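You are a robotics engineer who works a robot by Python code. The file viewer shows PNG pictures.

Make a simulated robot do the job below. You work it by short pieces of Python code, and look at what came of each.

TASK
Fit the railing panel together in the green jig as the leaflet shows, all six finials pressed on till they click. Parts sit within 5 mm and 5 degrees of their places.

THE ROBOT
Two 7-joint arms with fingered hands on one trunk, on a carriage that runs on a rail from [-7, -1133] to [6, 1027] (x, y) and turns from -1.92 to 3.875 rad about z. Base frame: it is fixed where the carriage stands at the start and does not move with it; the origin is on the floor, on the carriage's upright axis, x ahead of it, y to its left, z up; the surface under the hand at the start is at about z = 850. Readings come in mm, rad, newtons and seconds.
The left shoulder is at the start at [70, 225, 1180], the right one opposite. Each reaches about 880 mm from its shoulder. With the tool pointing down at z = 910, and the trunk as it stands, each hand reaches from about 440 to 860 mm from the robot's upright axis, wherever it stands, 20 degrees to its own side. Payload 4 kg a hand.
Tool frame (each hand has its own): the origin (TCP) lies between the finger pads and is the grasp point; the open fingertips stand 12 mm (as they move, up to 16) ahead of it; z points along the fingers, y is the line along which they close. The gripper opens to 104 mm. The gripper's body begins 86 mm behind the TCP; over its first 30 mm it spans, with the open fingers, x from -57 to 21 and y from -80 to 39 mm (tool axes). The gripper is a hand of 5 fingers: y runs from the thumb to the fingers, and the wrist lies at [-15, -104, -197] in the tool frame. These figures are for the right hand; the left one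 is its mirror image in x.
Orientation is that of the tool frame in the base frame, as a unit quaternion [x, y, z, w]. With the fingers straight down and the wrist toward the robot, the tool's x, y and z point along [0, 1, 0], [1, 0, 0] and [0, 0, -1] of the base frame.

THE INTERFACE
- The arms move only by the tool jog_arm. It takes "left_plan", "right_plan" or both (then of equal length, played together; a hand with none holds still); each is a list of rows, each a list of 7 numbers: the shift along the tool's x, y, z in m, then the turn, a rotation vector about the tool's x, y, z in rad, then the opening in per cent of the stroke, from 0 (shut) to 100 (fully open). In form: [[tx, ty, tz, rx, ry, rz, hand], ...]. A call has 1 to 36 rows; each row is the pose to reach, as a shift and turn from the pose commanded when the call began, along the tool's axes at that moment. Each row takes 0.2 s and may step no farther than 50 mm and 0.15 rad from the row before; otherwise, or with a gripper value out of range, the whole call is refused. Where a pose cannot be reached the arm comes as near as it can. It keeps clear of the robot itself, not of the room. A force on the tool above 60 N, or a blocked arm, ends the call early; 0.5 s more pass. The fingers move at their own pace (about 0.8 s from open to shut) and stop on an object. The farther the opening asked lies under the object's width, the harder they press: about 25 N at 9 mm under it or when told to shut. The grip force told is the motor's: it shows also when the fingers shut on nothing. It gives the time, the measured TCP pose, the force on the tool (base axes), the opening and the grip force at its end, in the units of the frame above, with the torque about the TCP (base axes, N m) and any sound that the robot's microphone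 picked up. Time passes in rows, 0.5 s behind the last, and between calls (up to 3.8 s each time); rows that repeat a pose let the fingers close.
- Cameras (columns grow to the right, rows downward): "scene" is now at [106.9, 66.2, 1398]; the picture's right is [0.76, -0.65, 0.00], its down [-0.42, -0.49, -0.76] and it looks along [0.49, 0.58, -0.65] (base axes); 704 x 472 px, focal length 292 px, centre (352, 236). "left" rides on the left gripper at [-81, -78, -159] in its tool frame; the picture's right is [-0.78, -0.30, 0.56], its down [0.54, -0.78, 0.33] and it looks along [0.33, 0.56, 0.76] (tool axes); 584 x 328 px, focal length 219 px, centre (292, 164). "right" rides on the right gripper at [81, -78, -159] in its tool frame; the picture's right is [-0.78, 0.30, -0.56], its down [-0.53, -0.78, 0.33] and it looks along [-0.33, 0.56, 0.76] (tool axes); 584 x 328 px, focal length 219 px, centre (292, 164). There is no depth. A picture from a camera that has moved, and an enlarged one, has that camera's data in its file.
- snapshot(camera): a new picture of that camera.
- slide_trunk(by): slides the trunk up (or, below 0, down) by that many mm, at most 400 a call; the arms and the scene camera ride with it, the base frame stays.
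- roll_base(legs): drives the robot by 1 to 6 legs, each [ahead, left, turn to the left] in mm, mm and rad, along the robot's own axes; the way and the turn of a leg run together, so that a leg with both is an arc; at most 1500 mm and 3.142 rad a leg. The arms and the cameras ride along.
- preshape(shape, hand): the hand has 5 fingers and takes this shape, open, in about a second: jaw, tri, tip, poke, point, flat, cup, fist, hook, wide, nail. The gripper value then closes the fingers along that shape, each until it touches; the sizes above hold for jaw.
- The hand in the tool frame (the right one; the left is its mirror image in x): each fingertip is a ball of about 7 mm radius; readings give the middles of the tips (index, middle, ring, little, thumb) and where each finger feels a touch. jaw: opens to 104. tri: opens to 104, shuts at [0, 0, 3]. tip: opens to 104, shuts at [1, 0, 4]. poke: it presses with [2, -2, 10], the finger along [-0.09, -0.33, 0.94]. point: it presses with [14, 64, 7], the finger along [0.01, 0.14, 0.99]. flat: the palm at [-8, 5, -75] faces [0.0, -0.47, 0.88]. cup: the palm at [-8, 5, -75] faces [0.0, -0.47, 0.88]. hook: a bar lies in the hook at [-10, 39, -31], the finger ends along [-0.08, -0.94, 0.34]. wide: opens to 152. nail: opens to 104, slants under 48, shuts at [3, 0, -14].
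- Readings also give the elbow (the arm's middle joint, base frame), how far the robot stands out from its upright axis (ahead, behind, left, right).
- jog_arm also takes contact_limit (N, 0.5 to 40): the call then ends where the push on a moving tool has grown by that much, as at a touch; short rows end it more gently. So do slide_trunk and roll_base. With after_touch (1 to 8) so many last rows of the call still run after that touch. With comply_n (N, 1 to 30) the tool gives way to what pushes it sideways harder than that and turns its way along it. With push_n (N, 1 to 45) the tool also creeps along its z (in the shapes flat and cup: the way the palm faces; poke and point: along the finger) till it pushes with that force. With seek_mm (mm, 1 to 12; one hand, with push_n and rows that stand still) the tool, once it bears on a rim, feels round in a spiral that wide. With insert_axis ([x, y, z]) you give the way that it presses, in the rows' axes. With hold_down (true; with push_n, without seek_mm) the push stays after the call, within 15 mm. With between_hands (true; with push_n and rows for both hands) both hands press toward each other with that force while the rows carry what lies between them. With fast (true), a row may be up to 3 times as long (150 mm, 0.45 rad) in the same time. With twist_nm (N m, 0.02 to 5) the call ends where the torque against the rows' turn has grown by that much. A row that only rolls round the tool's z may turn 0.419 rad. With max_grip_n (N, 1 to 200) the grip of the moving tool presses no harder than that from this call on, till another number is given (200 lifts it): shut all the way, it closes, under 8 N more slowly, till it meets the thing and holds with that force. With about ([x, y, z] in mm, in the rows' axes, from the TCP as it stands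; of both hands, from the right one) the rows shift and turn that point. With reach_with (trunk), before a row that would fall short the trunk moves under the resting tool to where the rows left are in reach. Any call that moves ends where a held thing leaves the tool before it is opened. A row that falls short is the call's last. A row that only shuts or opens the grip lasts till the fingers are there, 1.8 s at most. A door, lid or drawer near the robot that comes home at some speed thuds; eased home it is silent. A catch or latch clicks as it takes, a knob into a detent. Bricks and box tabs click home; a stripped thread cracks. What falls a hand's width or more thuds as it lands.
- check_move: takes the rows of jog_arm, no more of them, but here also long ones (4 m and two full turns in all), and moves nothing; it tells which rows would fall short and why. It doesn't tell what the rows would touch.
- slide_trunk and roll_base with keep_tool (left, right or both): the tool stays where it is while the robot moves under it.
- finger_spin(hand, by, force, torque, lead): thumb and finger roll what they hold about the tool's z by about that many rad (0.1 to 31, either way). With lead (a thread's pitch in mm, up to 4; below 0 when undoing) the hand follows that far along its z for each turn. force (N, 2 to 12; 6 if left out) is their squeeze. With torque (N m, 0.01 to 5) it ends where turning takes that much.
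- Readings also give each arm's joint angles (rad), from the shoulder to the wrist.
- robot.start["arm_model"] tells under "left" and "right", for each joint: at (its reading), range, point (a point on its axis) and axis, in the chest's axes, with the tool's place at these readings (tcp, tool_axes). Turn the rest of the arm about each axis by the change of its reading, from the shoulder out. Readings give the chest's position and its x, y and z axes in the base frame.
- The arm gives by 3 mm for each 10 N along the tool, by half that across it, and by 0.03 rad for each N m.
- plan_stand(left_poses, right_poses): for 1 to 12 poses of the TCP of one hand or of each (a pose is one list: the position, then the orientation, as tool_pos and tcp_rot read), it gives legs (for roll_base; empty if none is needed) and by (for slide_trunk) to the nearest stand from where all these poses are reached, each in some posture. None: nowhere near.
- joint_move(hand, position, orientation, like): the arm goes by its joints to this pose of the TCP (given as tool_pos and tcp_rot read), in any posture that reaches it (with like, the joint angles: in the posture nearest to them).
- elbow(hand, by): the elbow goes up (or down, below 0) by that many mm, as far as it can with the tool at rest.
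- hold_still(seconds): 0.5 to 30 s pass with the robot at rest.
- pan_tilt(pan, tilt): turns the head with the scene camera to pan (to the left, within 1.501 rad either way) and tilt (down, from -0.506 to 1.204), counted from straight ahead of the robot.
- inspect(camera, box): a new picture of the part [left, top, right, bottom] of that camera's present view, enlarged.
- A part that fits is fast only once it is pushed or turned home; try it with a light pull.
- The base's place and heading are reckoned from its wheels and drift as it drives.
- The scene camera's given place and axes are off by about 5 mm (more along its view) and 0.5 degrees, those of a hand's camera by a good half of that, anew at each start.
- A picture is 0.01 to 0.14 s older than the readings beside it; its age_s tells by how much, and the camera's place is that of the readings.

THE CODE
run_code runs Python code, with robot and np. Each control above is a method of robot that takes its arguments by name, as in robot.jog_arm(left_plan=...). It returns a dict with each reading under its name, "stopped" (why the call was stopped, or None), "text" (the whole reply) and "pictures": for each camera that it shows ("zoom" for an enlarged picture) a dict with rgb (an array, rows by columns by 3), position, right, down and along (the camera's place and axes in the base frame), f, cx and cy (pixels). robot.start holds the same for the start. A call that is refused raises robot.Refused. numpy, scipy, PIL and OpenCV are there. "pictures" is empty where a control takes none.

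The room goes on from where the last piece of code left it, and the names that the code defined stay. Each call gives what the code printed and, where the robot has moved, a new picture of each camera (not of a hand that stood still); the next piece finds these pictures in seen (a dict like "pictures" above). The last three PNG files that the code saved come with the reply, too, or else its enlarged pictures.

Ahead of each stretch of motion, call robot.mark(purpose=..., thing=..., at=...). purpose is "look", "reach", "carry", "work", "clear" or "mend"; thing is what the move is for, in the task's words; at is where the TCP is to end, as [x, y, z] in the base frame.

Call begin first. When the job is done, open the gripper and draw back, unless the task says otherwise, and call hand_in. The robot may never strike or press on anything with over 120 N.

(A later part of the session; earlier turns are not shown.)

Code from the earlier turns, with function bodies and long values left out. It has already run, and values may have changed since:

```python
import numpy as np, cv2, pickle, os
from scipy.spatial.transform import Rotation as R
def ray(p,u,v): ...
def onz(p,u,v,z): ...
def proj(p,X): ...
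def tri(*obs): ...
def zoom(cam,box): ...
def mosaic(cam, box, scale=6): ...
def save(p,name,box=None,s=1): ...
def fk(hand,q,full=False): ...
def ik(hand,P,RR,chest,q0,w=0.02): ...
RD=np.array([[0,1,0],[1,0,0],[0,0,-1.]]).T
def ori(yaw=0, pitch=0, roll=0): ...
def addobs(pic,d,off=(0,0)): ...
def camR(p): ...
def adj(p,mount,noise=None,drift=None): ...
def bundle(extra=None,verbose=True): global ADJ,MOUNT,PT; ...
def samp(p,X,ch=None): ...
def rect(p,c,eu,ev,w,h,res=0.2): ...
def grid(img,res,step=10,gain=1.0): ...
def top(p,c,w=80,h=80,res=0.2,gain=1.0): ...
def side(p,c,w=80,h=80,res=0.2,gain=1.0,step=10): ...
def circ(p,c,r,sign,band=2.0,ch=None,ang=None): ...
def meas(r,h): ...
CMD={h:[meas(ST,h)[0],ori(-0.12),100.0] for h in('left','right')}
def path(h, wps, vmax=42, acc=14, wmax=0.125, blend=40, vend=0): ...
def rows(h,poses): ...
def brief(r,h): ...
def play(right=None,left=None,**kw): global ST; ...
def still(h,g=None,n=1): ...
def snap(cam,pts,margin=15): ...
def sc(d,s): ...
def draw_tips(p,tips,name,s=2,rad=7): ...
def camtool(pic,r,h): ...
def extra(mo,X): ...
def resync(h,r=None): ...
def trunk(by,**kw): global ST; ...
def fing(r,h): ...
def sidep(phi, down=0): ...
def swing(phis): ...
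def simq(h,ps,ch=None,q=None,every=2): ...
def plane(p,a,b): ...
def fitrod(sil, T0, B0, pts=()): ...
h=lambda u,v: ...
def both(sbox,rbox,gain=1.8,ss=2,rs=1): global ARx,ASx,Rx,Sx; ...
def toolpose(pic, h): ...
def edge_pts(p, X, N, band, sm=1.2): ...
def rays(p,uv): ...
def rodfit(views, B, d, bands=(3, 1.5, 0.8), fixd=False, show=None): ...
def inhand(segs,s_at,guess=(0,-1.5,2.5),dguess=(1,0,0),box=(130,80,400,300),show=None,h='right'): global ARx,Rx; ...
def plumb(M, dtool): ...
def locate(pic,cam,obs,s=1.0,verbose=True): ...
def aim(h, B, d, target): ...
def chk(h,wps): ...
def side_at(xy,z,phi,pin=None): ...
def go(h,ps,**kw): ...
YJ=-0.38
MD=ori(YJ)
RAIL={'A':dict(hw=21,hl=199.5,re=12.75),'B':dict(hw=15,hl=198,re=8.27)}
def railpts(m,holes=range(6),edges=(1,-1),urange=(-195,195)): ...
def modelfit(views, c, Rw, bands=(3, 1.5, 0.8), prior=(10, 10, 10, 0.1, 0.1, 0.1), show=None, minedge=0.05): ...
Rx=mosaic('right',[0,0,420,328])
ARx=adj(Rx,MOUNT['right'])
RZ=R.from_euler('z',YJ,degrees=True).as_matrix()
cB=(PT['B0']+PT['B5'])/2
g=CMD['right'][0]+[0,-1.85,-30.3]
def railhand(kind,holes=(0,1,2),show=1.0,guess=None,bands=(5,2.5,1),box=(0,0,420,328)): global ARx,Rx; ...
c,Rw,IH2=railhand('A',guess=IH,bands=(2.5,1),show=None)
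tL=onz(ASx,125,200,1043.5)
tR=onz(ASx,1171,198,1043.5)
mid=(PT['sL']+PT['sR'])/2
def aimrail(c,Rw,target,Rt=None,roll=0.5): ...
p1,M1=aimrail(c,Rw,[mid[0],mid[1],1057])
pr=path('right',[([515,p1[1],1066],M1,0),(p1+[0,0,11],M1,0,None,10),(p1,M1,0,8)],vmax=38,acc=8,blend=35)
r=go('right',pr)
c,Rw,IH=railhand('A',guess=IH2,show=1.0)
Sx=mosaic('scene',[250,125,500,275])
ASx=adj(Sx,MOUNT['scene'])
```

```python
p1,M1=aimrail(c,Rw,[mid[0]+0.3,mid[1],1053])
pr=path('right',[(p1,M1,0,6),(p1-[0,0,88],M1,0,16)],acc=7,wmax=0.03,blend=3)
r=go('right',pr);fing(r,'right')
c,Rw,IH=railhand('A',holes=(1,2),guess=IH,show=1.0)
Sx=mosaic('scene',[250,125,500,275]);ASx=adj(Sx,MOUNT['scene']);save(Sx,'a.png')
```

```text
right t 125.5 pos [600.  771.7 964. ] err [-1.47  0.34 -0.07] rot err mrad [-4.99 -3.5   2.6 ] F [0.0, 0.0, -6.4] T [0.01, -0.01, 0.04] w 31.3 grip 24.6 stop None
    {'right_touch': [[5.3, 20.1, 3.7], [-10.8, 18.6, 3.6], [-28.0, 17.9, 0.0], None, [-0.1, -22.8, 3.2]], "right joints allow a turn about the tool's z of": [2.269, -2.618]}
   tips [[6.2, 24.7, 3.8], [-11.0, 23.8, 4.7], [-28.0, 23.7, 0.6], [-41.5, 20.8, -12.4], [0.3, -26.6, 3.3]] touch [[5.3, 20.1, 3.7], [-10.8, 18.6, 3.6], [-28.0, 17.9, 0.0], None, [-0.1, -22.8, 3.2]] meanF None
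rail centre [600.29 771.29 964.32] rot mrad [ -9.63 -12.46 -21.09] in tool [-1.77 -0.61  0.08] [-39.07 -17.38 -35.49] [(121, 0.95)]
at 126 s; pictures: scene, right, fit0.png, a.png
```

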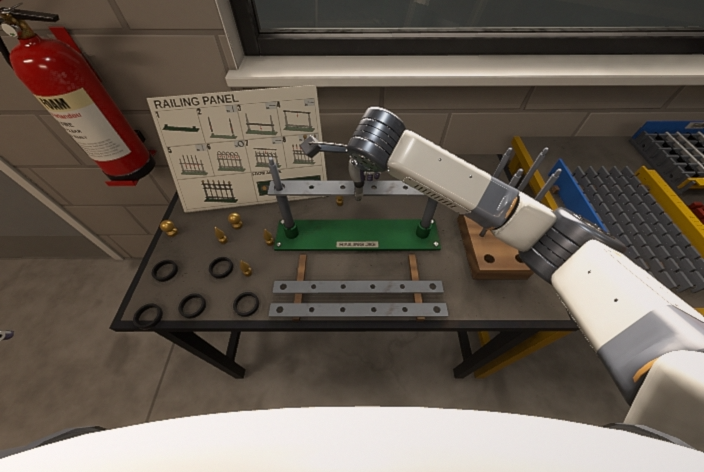

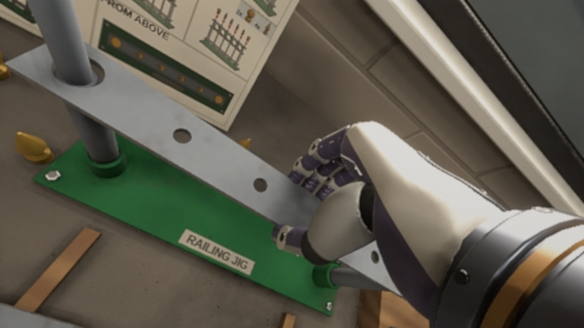

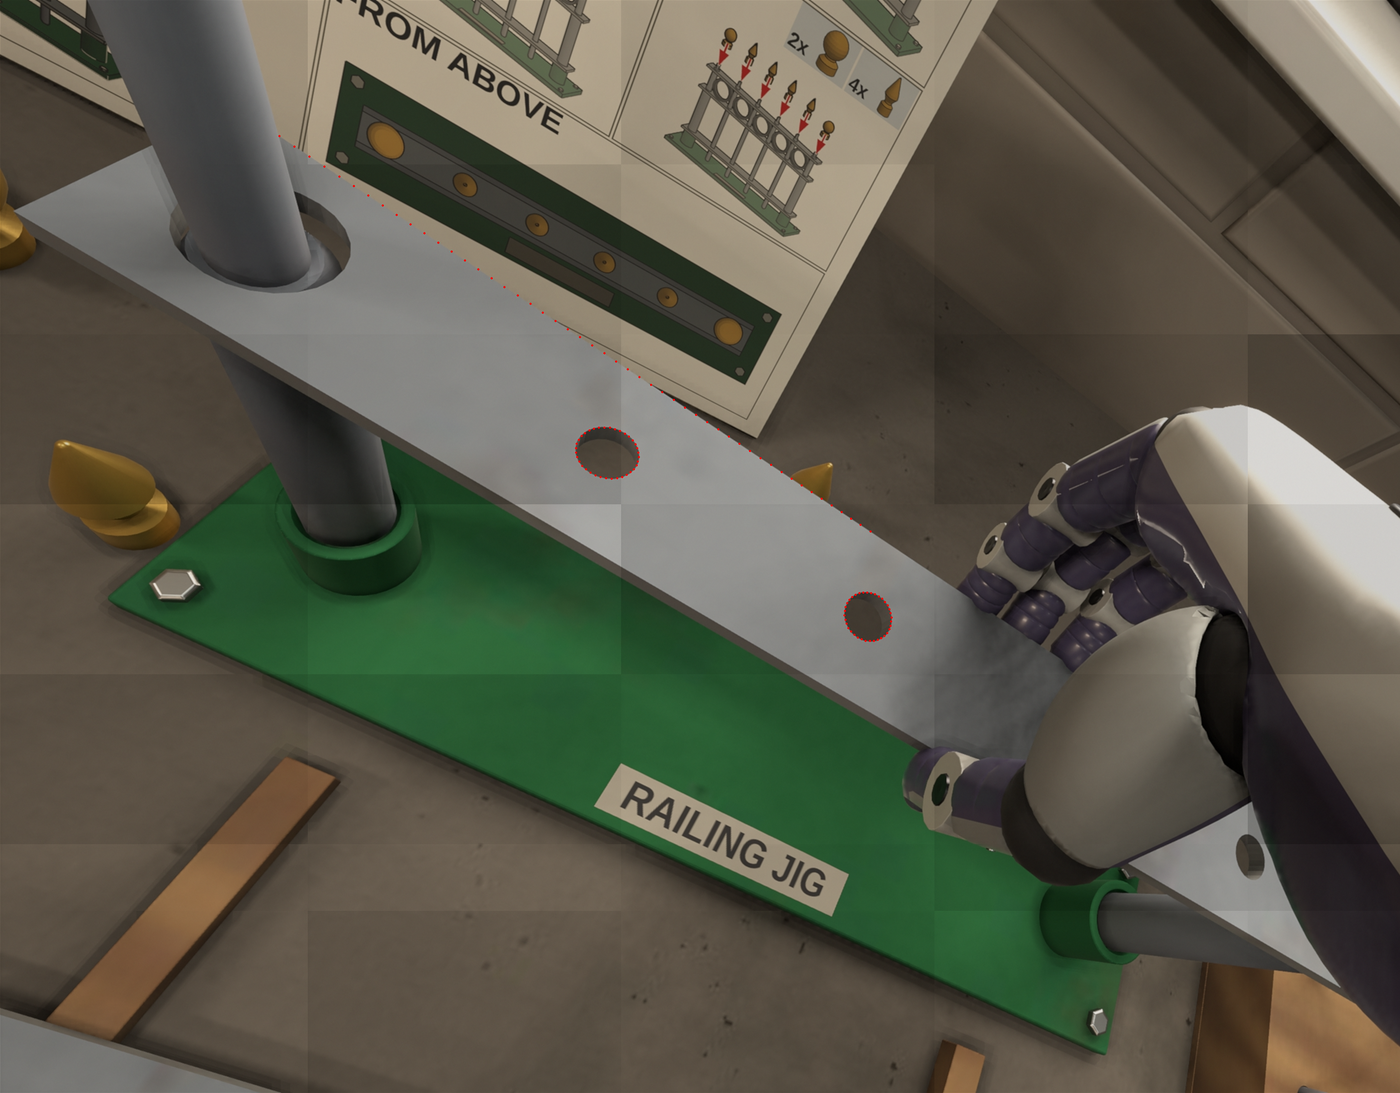

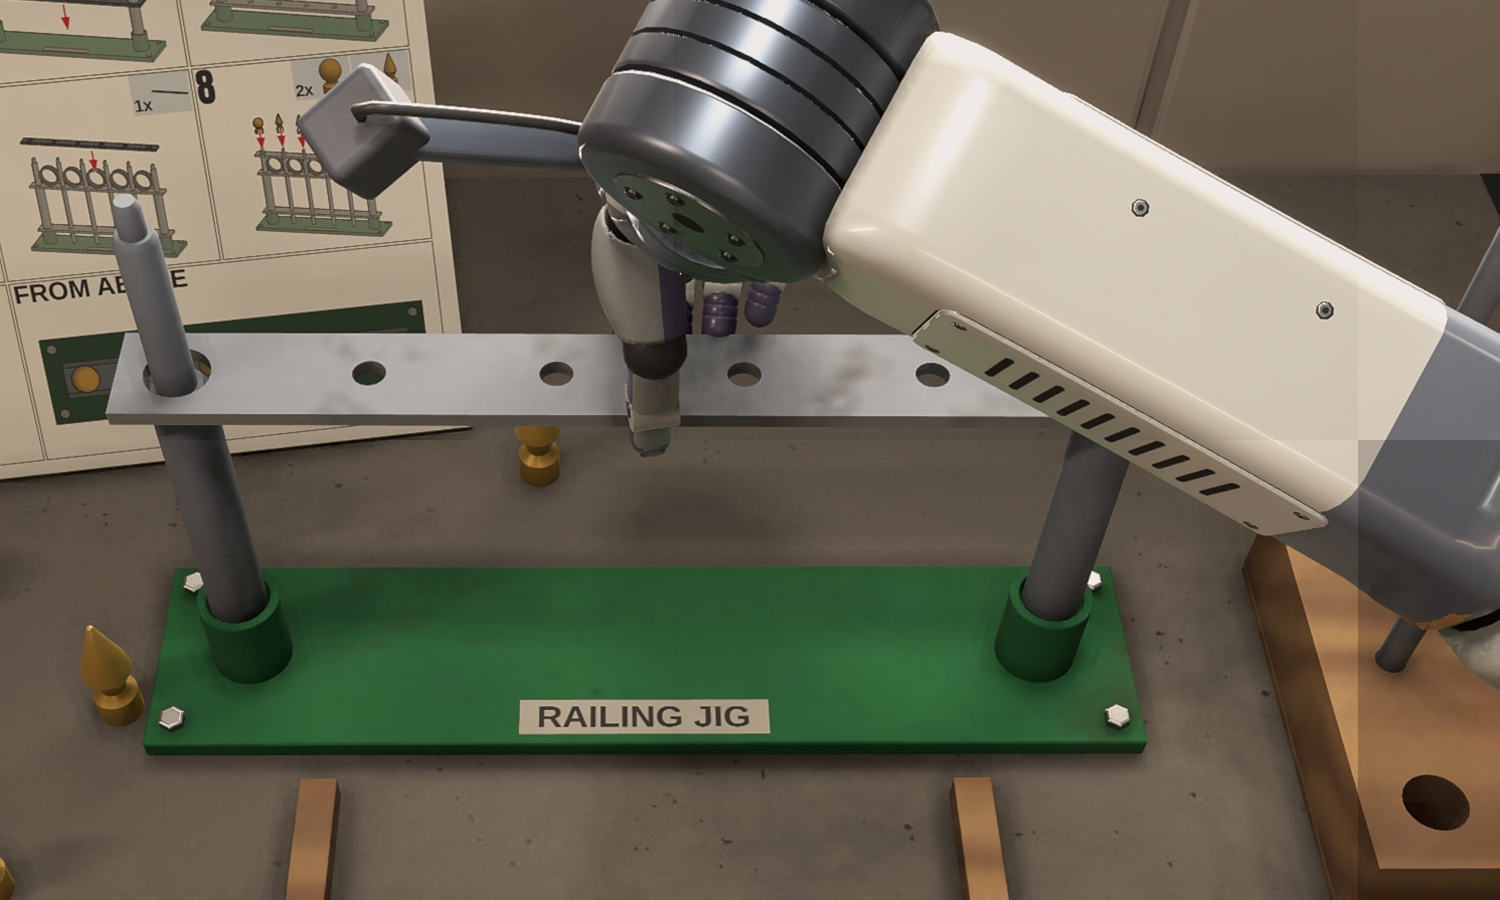

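```python
Bp,dp,info=rodfit([(ARx,[(50,110,12.4),(190,222,7.97)]),(ASx,[(50,130,12.4),(190,235,7.97)])],[*PT['sL'][:2],788],[0,0,1],bands=(2,0.8));print('left post at rail height',Bp+dp*170,'hole',c+Rw@[0,177.35,0],info)
p1,M1=aimrail(c,Rw,[mid[0],mid[1],961],Rt=R.from_rotvec([0,0,-0.009]).as_matrix())
r=go('right',path('right',[(p1,M1,0,4),(p1-[0,0,28],M1,0,4)],acc=4,wmax=0.03,blend=2),contact_limit=5);fing(r,'right')
c,Rw,IH=railhand('A',holes=(1,2),guess=IH,show=1.0)
```

```text
left post at rail height [602.25 949.67 958.  ] hole [604.04 948.59 962.64] [(12.4, 1, 40, 0.39, 0.2), (12.4, -1, 40, 0.04, 1.0), (7.97, 1, 22, 0.08, 1.0), (7.97, -1, 21, 0.11, 0.9), (12.4, 1, 54, -0.55, 0.0), (12.4, -1, 54, -0.06, 0.9), (7.97, 1, 30, -0.19, 0.6), (7.97, -1, 30, -0.05, 0.9)]
right t 128.9 pos [601.3 774.6 932.9] err [-0.84  2.17  0.16] rot err mrad [-4.8   0.04  1.95] F [-0.8, 0.1, -7.8] T [-0.01, -0.02, 0.11] w 31.0 grip 24.7 stop None
    {'right_touch': [[5.8, 20.1, 3.4], [-11.4, 19.1, 4.4], [-28.3, 17.7, -0.3], None, [-0.5, -22.7, 2.5]], "right joints allow a turn about the tool's z of": [2.094, -2.618]}
   tips [[6.2, 24.7, 3.8], [-11.0, 23.8, 4.7], [-28.0, 23.7, 0.6], [-41.5, 20.8, -12.4], [0.3, -26.6, 3.3]] touch [[5.8, 20.1, 3.4], [-11.4, 19.1, 4.4], [-28.3, 17.7, -0.3], None, [-0.5, -22.7, 2.5]] meanF None
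rail centre [601.62 773.33 932.86] rot mrad [-12.94  -0.02  -7.27] in tool [-1.81 -0.49  0.49] [-54.85 -15.08 -35.05] [(122, 0.96)]
at 129 s; pictures: scene, right, fit0.png
```

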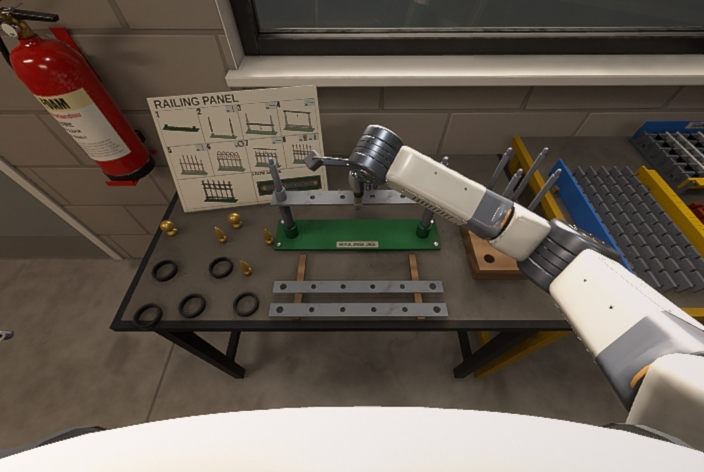

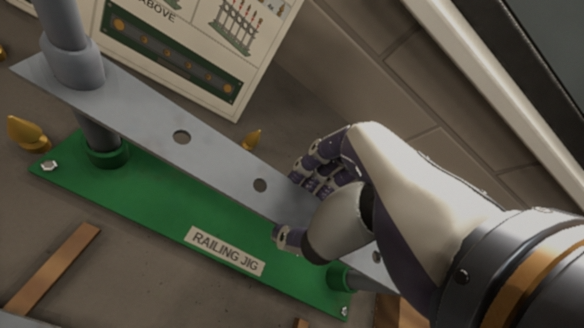

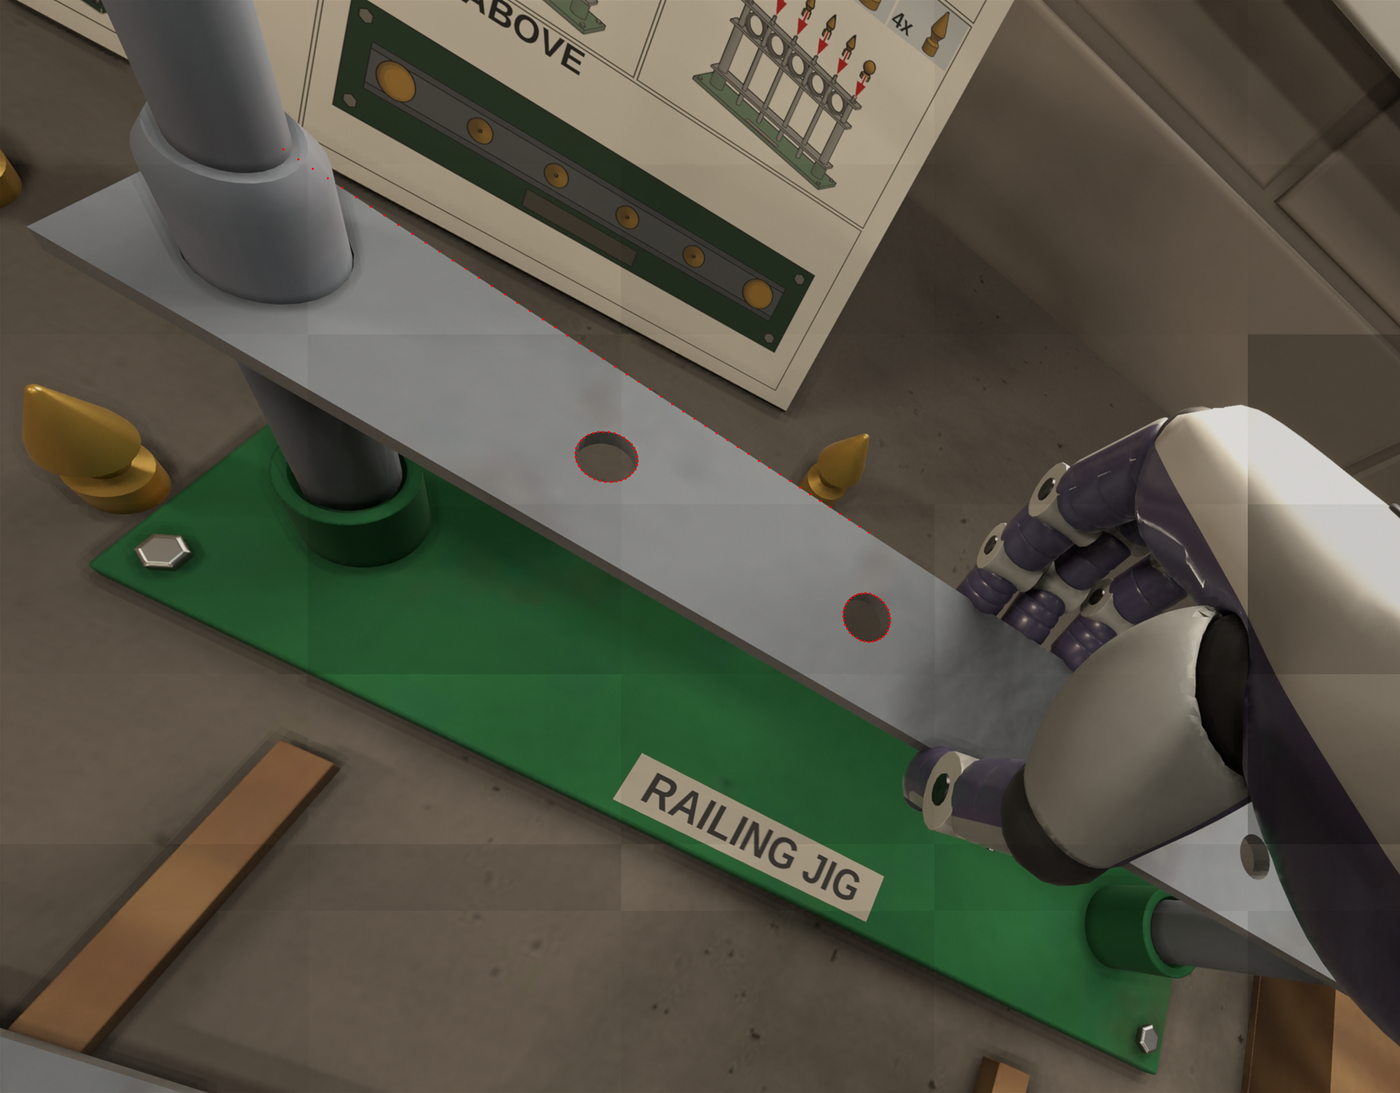

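```python
p1,M1=aimrail(c,Rw,[c[0]-0.4,c[1]-0.4,c[2]-10],Rt=R.from_rotvec([0.004,0,-0.0072]).as_matrix())
r=go('right',path('right',[(p1,M1,0,5),(np.r_[p1[:2],p1[2]-89.5],M1,0,5)],acc=5,wmax=0.03,blend=2),contact_limit=5);fing(r,'right')
c,Rw,IH=railhand('A',holes=(1,2),guess=IH,show=1.0)
```

```text
right t 134.1 pos [601.9 773.7 835.4] err [0.16 1.67 2.17] rot err mrad [-3.37 -1.05 -1.13] F [1.1, 0.3, -4.6] T [-0.01, -0.03, -0.02] w 31.3 grip 24.8 stop None
    {'right_touch': [[6.2, 19.8, 3.6], [-11.8, 18.8, 3.7], [-27.2, 18.1, 0.3], None, [0.3, -22.9, 2.7]], "right joints allow a turn about the tool's z of": [1.745, -2.269]}
   tips [[6.2, 24.7, 3.8], [-11.0, 23.8, 4.7], [-27.5, 22.8, -0.1], [-41.5, 20.8, -12.4], [0.3, -26.6, 3.3]] touch [[6.2, 19.8, 3.6], [-11.8, 18.8, 3.7], [-27.2, 18.1, 0.3], None, [0.3, -22.9, 2.7]] meanF None
rail centre [600.79 772.5  836.52] rot mrad [-1.12 -2.41 -5.94] in tool [-1.86 -0.77  0.26] [-60.95 -17.16 -32.32] [(122, 0.98)]
at 134 s; pictures: scene, right, fit0.png
```

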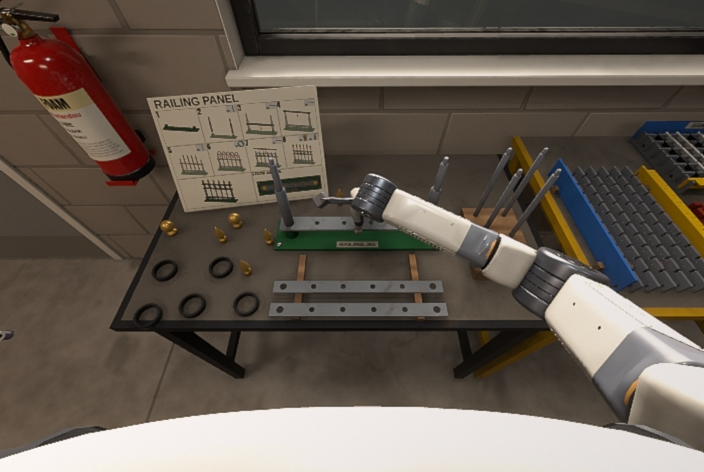

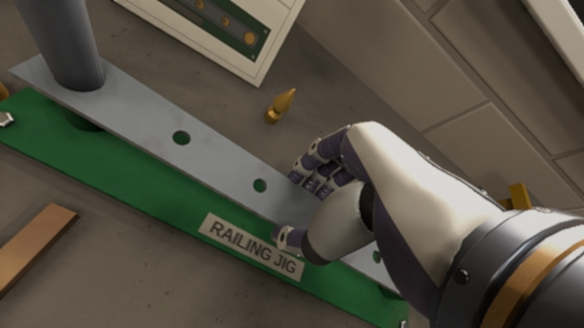

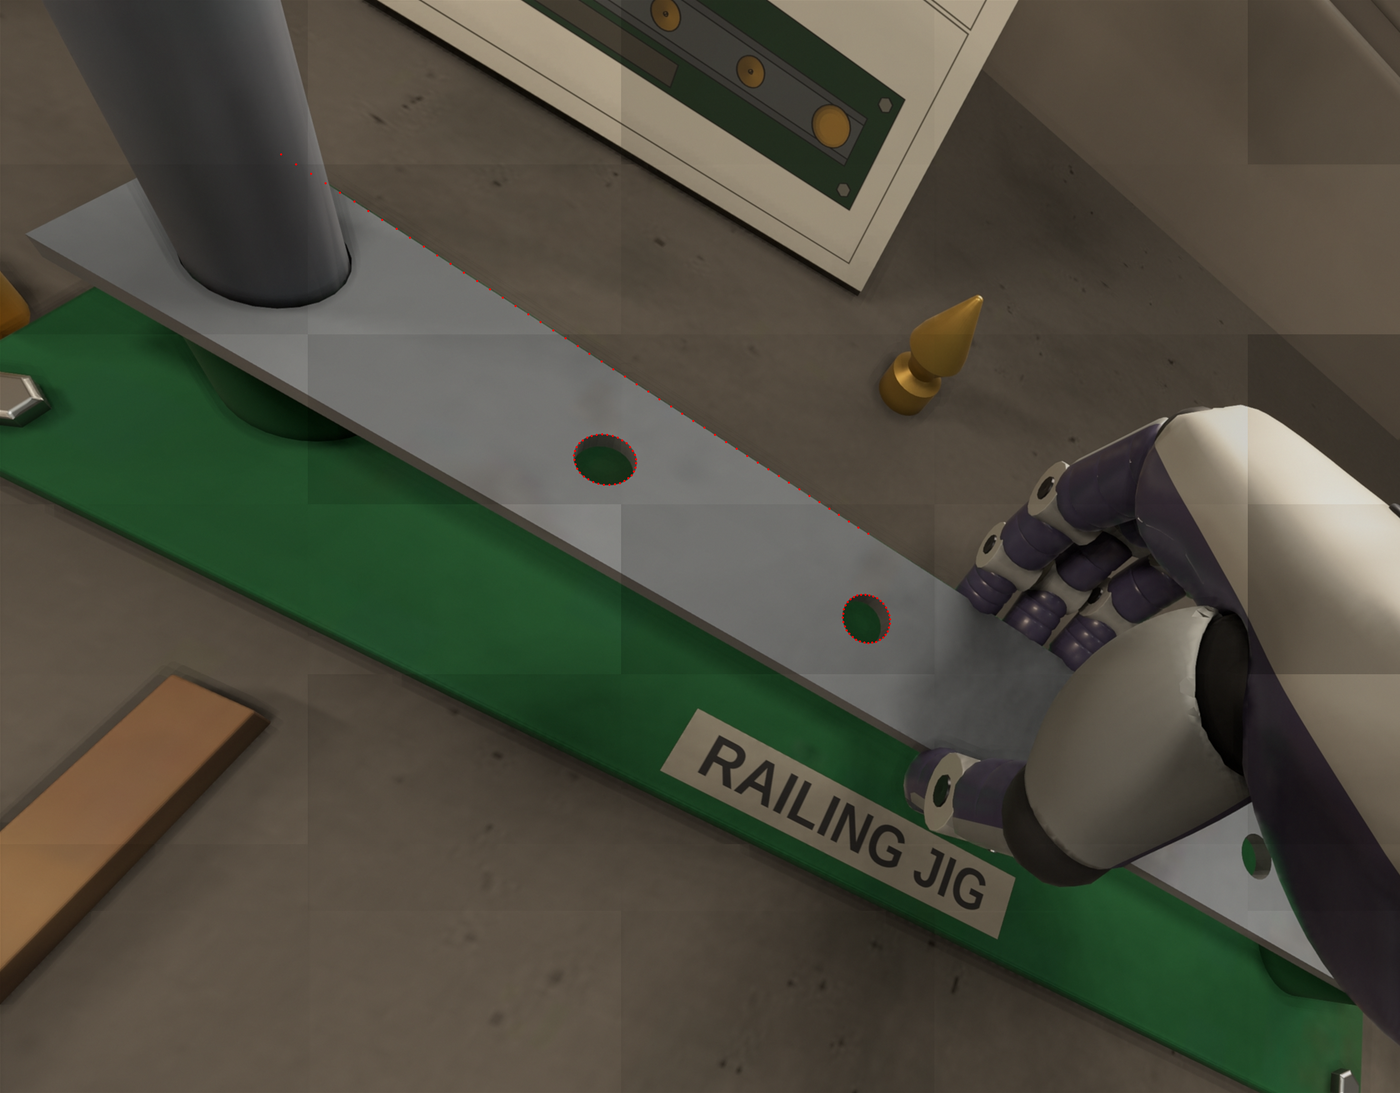

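```python
HOLE_A=(c.copy(),Rw.copy())
pc,Mc,_=CMD['right']
robot.mark(purpose='clear',thing='wide rail',at=(pc+[0,0,35]).tolist())
r=play(right=still('right',52,1))
gB=np.array([cB[0]+1.0,cB[1]+3,797.7])
robot.mark(purpose='reach',thing='middle rail',at=gB.tolist())
r=go('right',path('right',[(pc+[0,0,38],Mc,52),(gB+[0,0,62],MD,37),(gB+[0,0,28],MD,37,16)],blend=25));print(r['right_elbow'])
def railtable(kind,c0,holes):
    global Rx,ARx
    Rx=mosaic('right',[0,0,420,328]);ARx=adj(Rx,MOUNT['right']);p,M=toolpose(Rx,'right')
    c,Rw,info=modelfit([(ARx,*railpts(RAIL[kind],holes,(1,),(45,190)))],c0,RZ,prior=(5,5,5,.003,.003,.02),show=1.0)
    print('rail',c,R.from_matrix(Rw).as_rotvec()*1e3,'in tool',M.T@(c-p),info);return M.T@(c-p)
ctl=railtable('B',cB,[0,1,2])
```

```text
right t 136.0 pos [601.6 773.7 834.1] err [-0.14  1.67  0.87] rot err mrad [-1.95  0.3   1.73] F [1.2, -0.3, 0.1] T [-0.04, 0.01, -0.04] w 54.7 grip 0.0 stop None
    {'right_mean force': [0.34, -0.06, -0.14], "right joints allow a turn about the tool's z of": [1.745, -2.269]}
right t 138.5 pos [438.7 777.3 825.2] err [-0.07  0.97 -0.5 ] rot err mrad [-0.   -0.    0.97] F [0.8, -0.4, 0.1] T [-0.05, 0.0, 0.03] w 38.7 grip 0.0 stop None
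    {"right joints allow a turn about the tool's z of": [0.698, -4.363]}
[273.5, 448.3, 989.0]
rail [437.14 773.02 799.78] [-0.17 -0.84 -6.5 ] in tool [-4.69 -1.2  26.28] [(157, 0.96)]
at 139 s; pictures: scene, right, fit0.png
```

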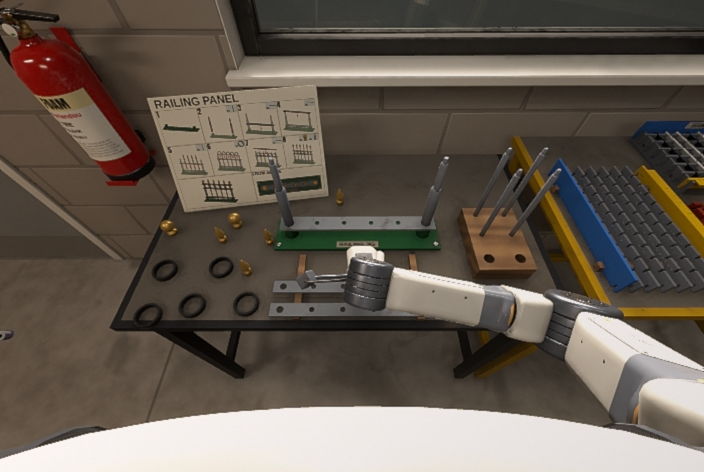

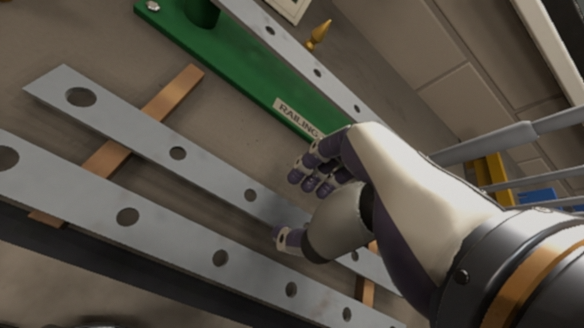

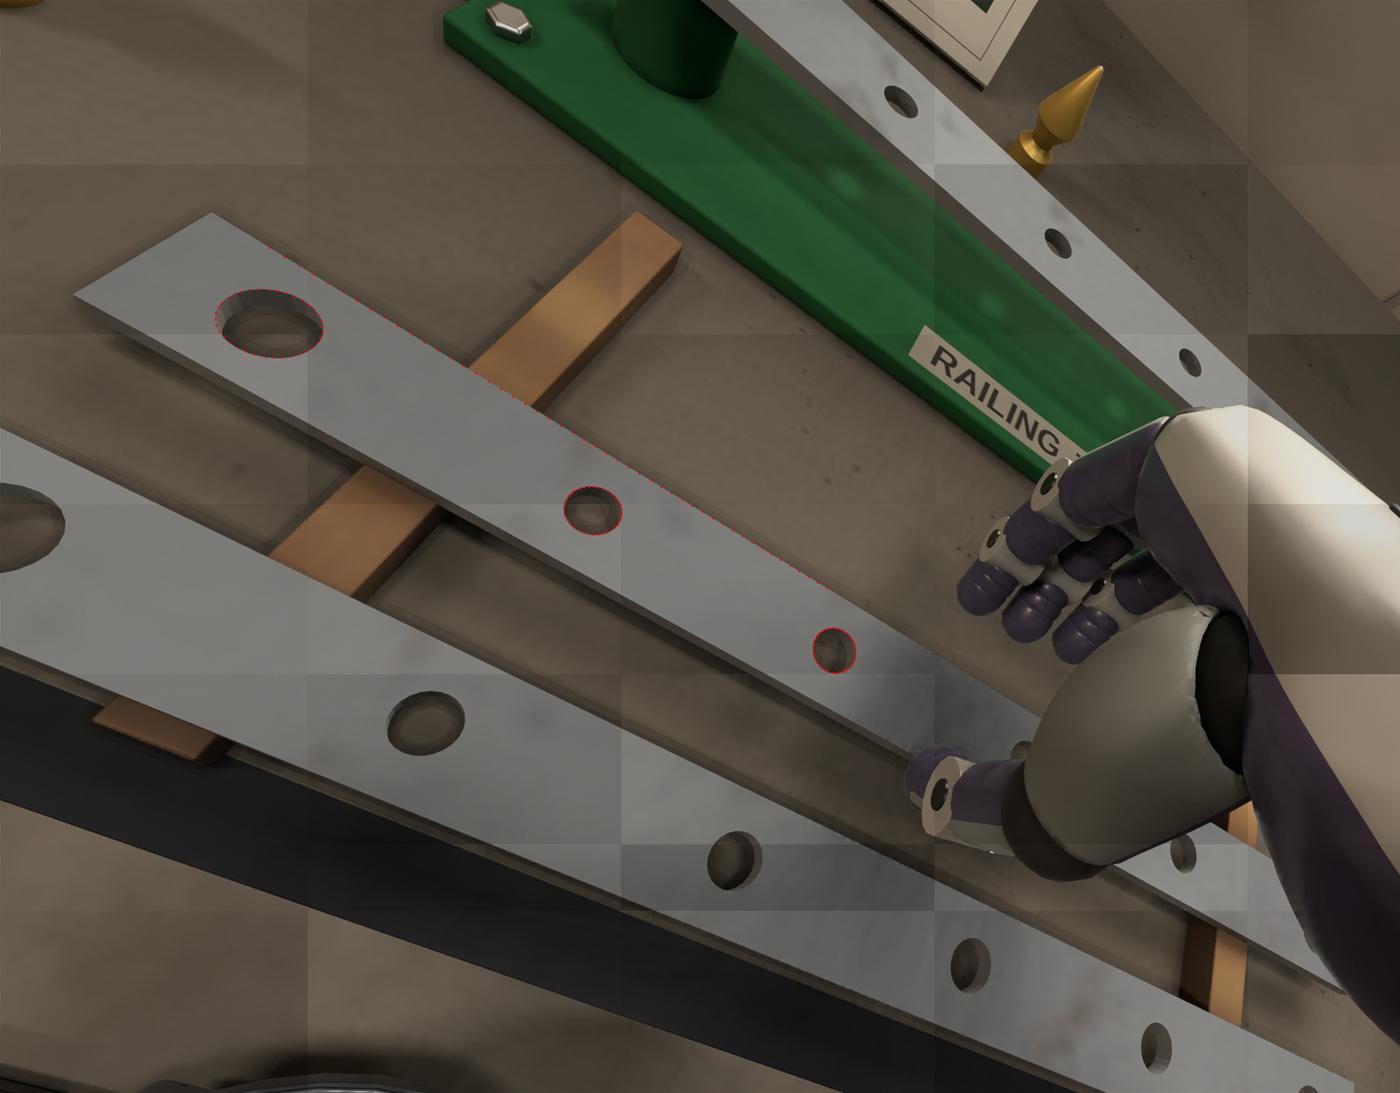

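```python
def take_rail(ctl,name,at):
    global c,Rw,IH
    g=CMD['right'][0]+[ctl[1]+1.4,ctl[0]+4.6,-(ctl[2]+2.0)]
    r=play(right=path('right',[(g,MD,37,14)])+[(g,MD,0)]*2,max_grip_n=25);fing(r,'right')
    if r.get('right_touch') and r['right_grip_width']>16:
        robot.mark(purpose='carry',thing=name,at=at)
        r=play(right=path('right',[(g+[4,0,60],MD,0,20)],acc=8));fing(r,'right')
        c,Rw,IH=railhand('B',guess=(np.array([-4,-0.5,-1.0]),RD.T@R.from_rotvec([0,0,-0.03]).as_matrix()))
take_rail(ctl,'middle rail',[602,776,960])
```

```text
right t 141.6 pos [438.8 776.7 797.1] err [-0.17  0.47 -0.32] rot err mrad [1.42 1.41 0.97] F [-0.2, -0.4, -0.9] T [-0.01, -0.05, -0.05] w 8.1 grip 25.0 stop None
    {'right_mean force': [0.72, 0.2, -0.2], 'right_touch': [[7.9, 7.1, -5.0], [-10.2, 4.2, -4.9], None, None, [4.2, 3.1, -3.0]], "right joints allow a turn about the tool's z of": [0.698, -4.363]}
   tips [[10.0, 7.3, 3.7], [-10.0, 4.7, 1.8], [-27.2, 10.6, -1.9], [-42.7, 10.6, -12.5], [2.3, -0.1, -3.9]] touch [[7.9, 7.1, -5.0], [-10.2, 4.2, -4.9], None, None, [4.2, 3.1, -3.0]] meanF [0.72, 0.2, -0.2]
at 142 s; pictures: scene, right
```

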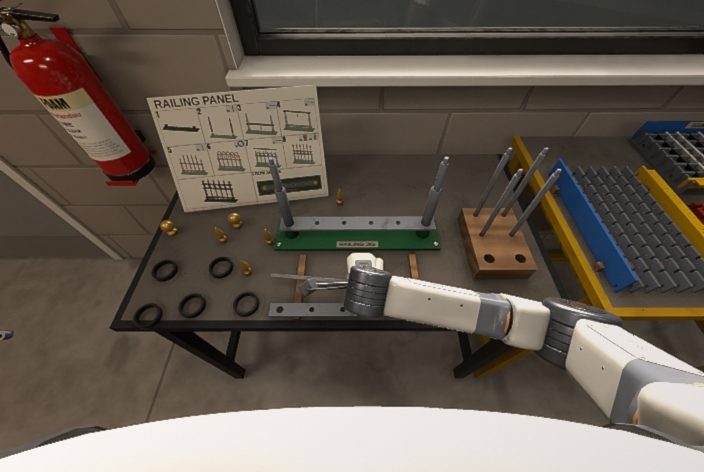

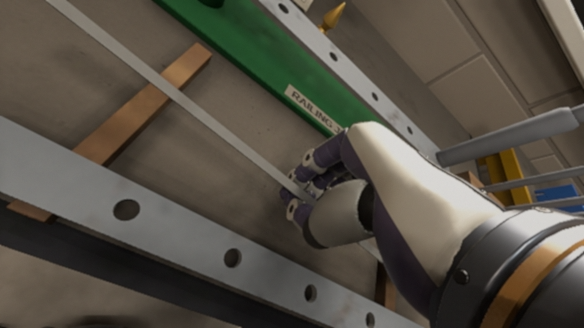

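```python
Rx=mosaic('right',[20,0,420,328]);ARx=adj(Rx,MOUNT['right']);save(np.clip(Rx['rgb']*1.4,0,255).astype(np.uint8),'a.png',s=0.65)
Sx=mosaic('scene',[255,240,460,330]);ASx=adj(Sx,MOUNT['scene']);save(Sx,'b.png',s=1.2)
Lx=mosaic('left',[440,0,584,120]);ALx=adj(Lx,MOUNT['left']);save(np.clip(Lx['rgb']*1.4,0,255).astype(np.uint8),'c.png')
```

```text
at 142 s; pictures: a.png, b.png, c.png
```

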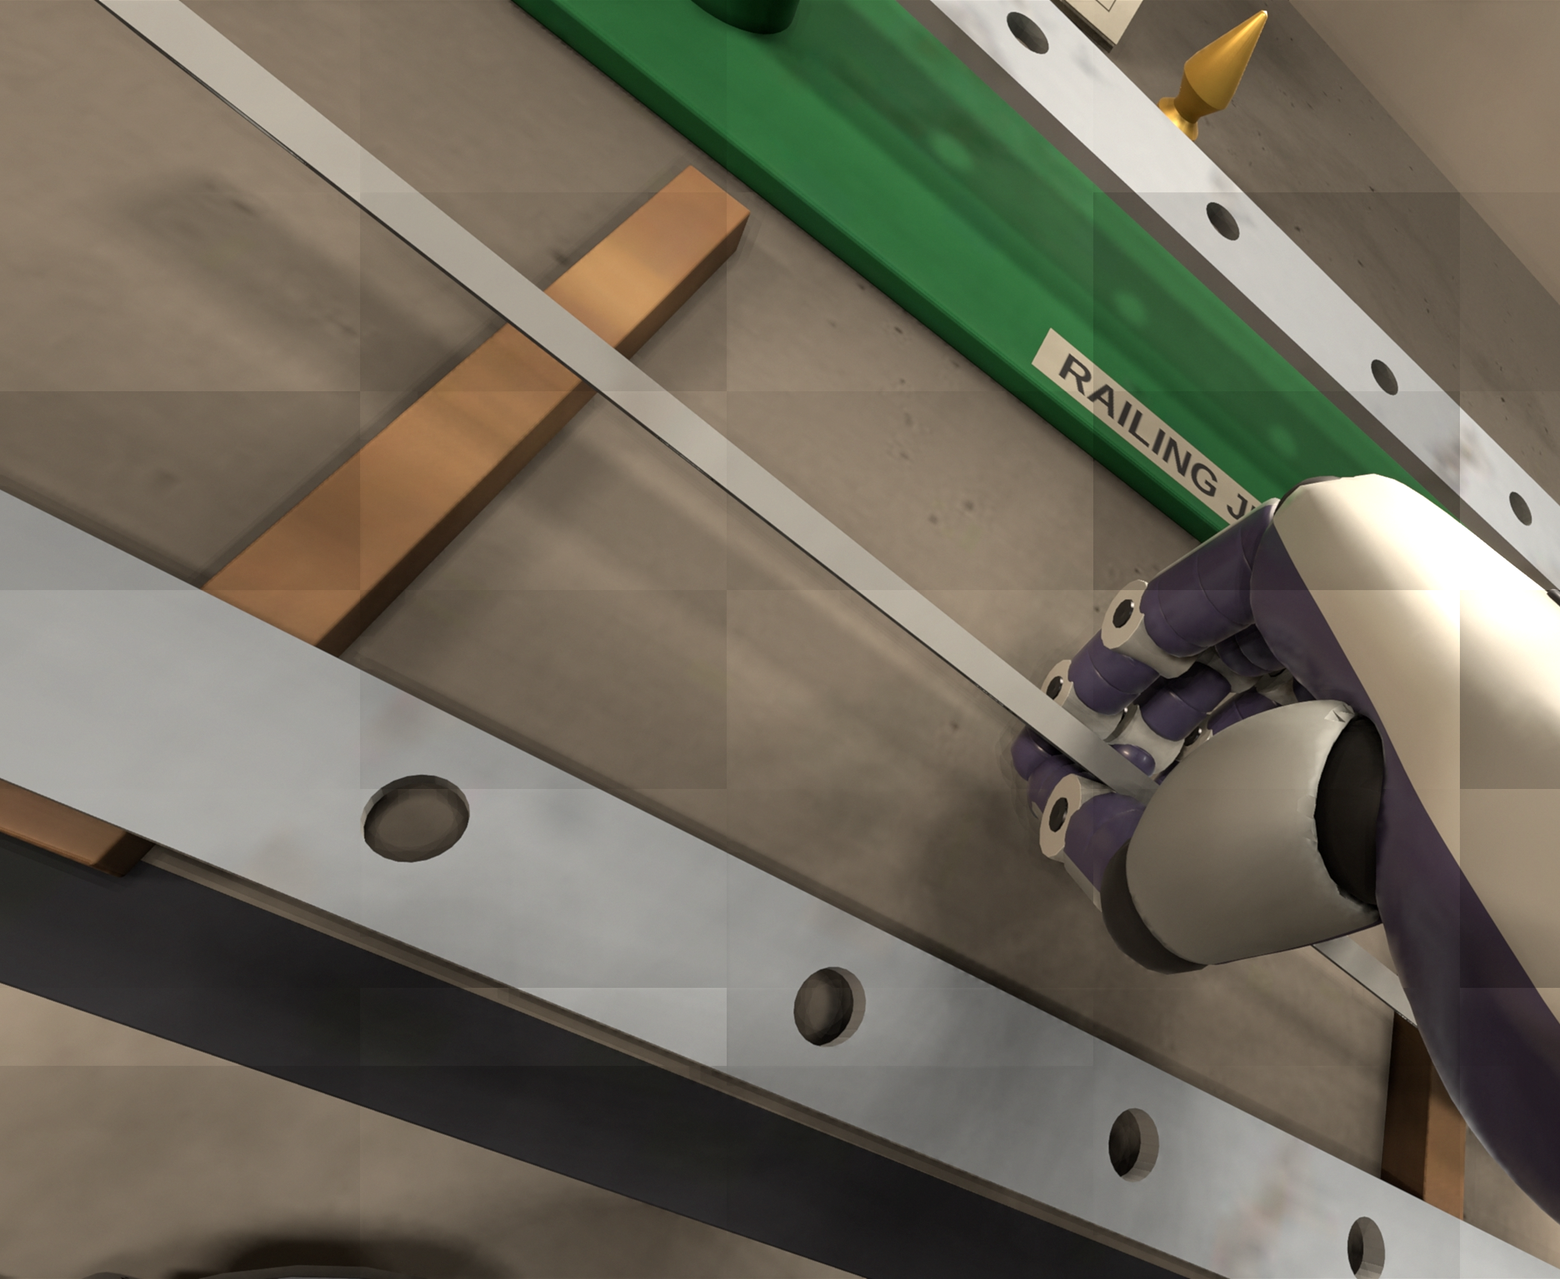

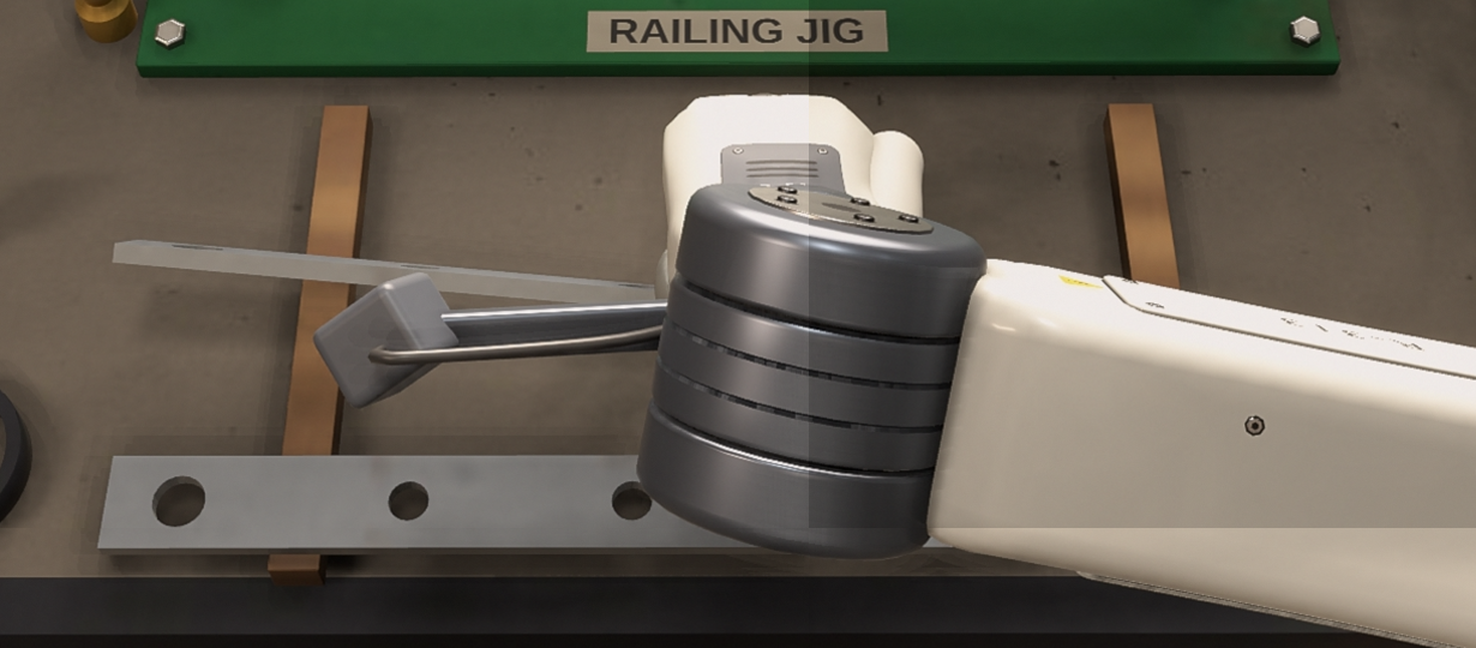

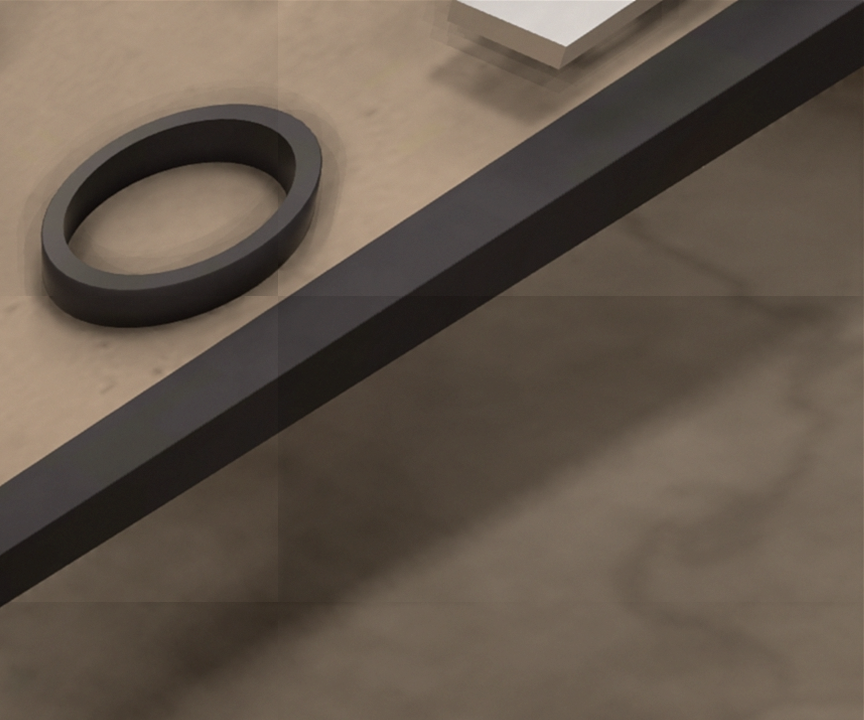

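```python
n1=plane(ARx,(97/.65,0.5),(1060/.65,755/.65));p,M=toolpose(Rx,'right')
E=[]
for uv in[(113,261),(610,300)]:
    o,d=ray(ASx,uv[0]/1.2,uv[1]/1.2);E.append(o+d*((ARx['position']-o)@n1)/(d@n1));print(E[-1])
dd=(E[0]-E[1]);dd/=np.linalg.norm(dd);print(dd,'at tool',E[0]-dd*(E[0][1]-p[1])/dd[1],p)
```

```text
[455.16 978.22 820.92]
[456.89 817.62 787.05]
[-0.01  0.98  0.21] at tool [457.32 777.94 778.68] [437.57 777.94 797.67]
at 142 s; pictures: none, as the robot has not moved
```

```python
a=onz(ASx,113/1.2,261/1.2,830);b=onz(ASx,610/1.2,300/1.2,825.5);yw=-np.arctan2(a[0]-b[0],a[1]-b[1]);print(a,b,np.degrees(yw))
robot.mark(purpose='mend',thing='middle rail',at=[460,776,797])
p0=CMD['right'][0].copy();Mq=ori(YJ-np.degrees(yw)*0.9,0,-1.0);p1=p0+[20,0,-1.0]
r=play(right=path('right',[(p1,Mq,0)],vmax=6,acc=4,wmax=0.025),contact_limit=10);fing(r,'right')
if not r['stopped']:
    r=play(right=[(p1+[0,0,0.15*(i+1)],Mq,gq) for i,gq in enumerate([12,18,24,30,36,42,48,54,60,62])]);fing(r,'right')
Rx=mosaic('right',[0,0,420,328]);save(np.clip(Rx['rgb']*1.3,0,255).astype(np.uint8),'a.png',s=0.55)
```

```text
[450.32 975.38 830.  ] [437.41 815.78 825.5 ] -4.626128342511497
right t 143.8 pos [458.9 779.3 797.2] err [-0.07  3.07  0.78] rot err mrad [ 1.83  1.99 -6.66] F [-0.2, 0.4, -0.2] T [0.0, 0.02, 0.03] w 0.1 grip 25.2 stop None
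    {'right_touch': [[5.9, 6.7, -4.3], [-10.0, 5.3, -5.6], [-27.7, 7.0, -8.5], None, [2.1, 2.5, -3.8]], "right joints allow a turn about the tool's z of": [0.873, -4.189]}
   tips [[6.2, 6.6, 4.9], [-11.0, 0.9, 1.7], [-27.3, 6.7, -0.3], [-42.7, 10.6, -12.5], [1.8, -0.2, -0.6]] touch [[5.9, 6.7, -4.3], [-10.0, 5.3, -5.6], [-27.7, 7.0, -8.5], None, [2.1, 2.5, -3.8]] meanF None
right t 148.1 pos [459.6 778.4 798.2] err [0.63 2.17 0.28] rot err mrad [ 3.29  0.63 -6.65] F [-0.8, 0.7, 0.3] T [-0.04, -0.01, 0.04] w 63.7 grip 0.1 stop None
    {"right joints allow a turn about the tool's z of": [0.873, -4.189]}
   tips [[6.1, 39.0, 4.0], [-11.4, 39.1, 3.7], [-27.8, 39.2, 0.3], [-41.9, 40.6, -11.9], [0.0, -40.0, 3.1]] touch None meanF None
at 148 s; pictures: scene, right, a.png
```

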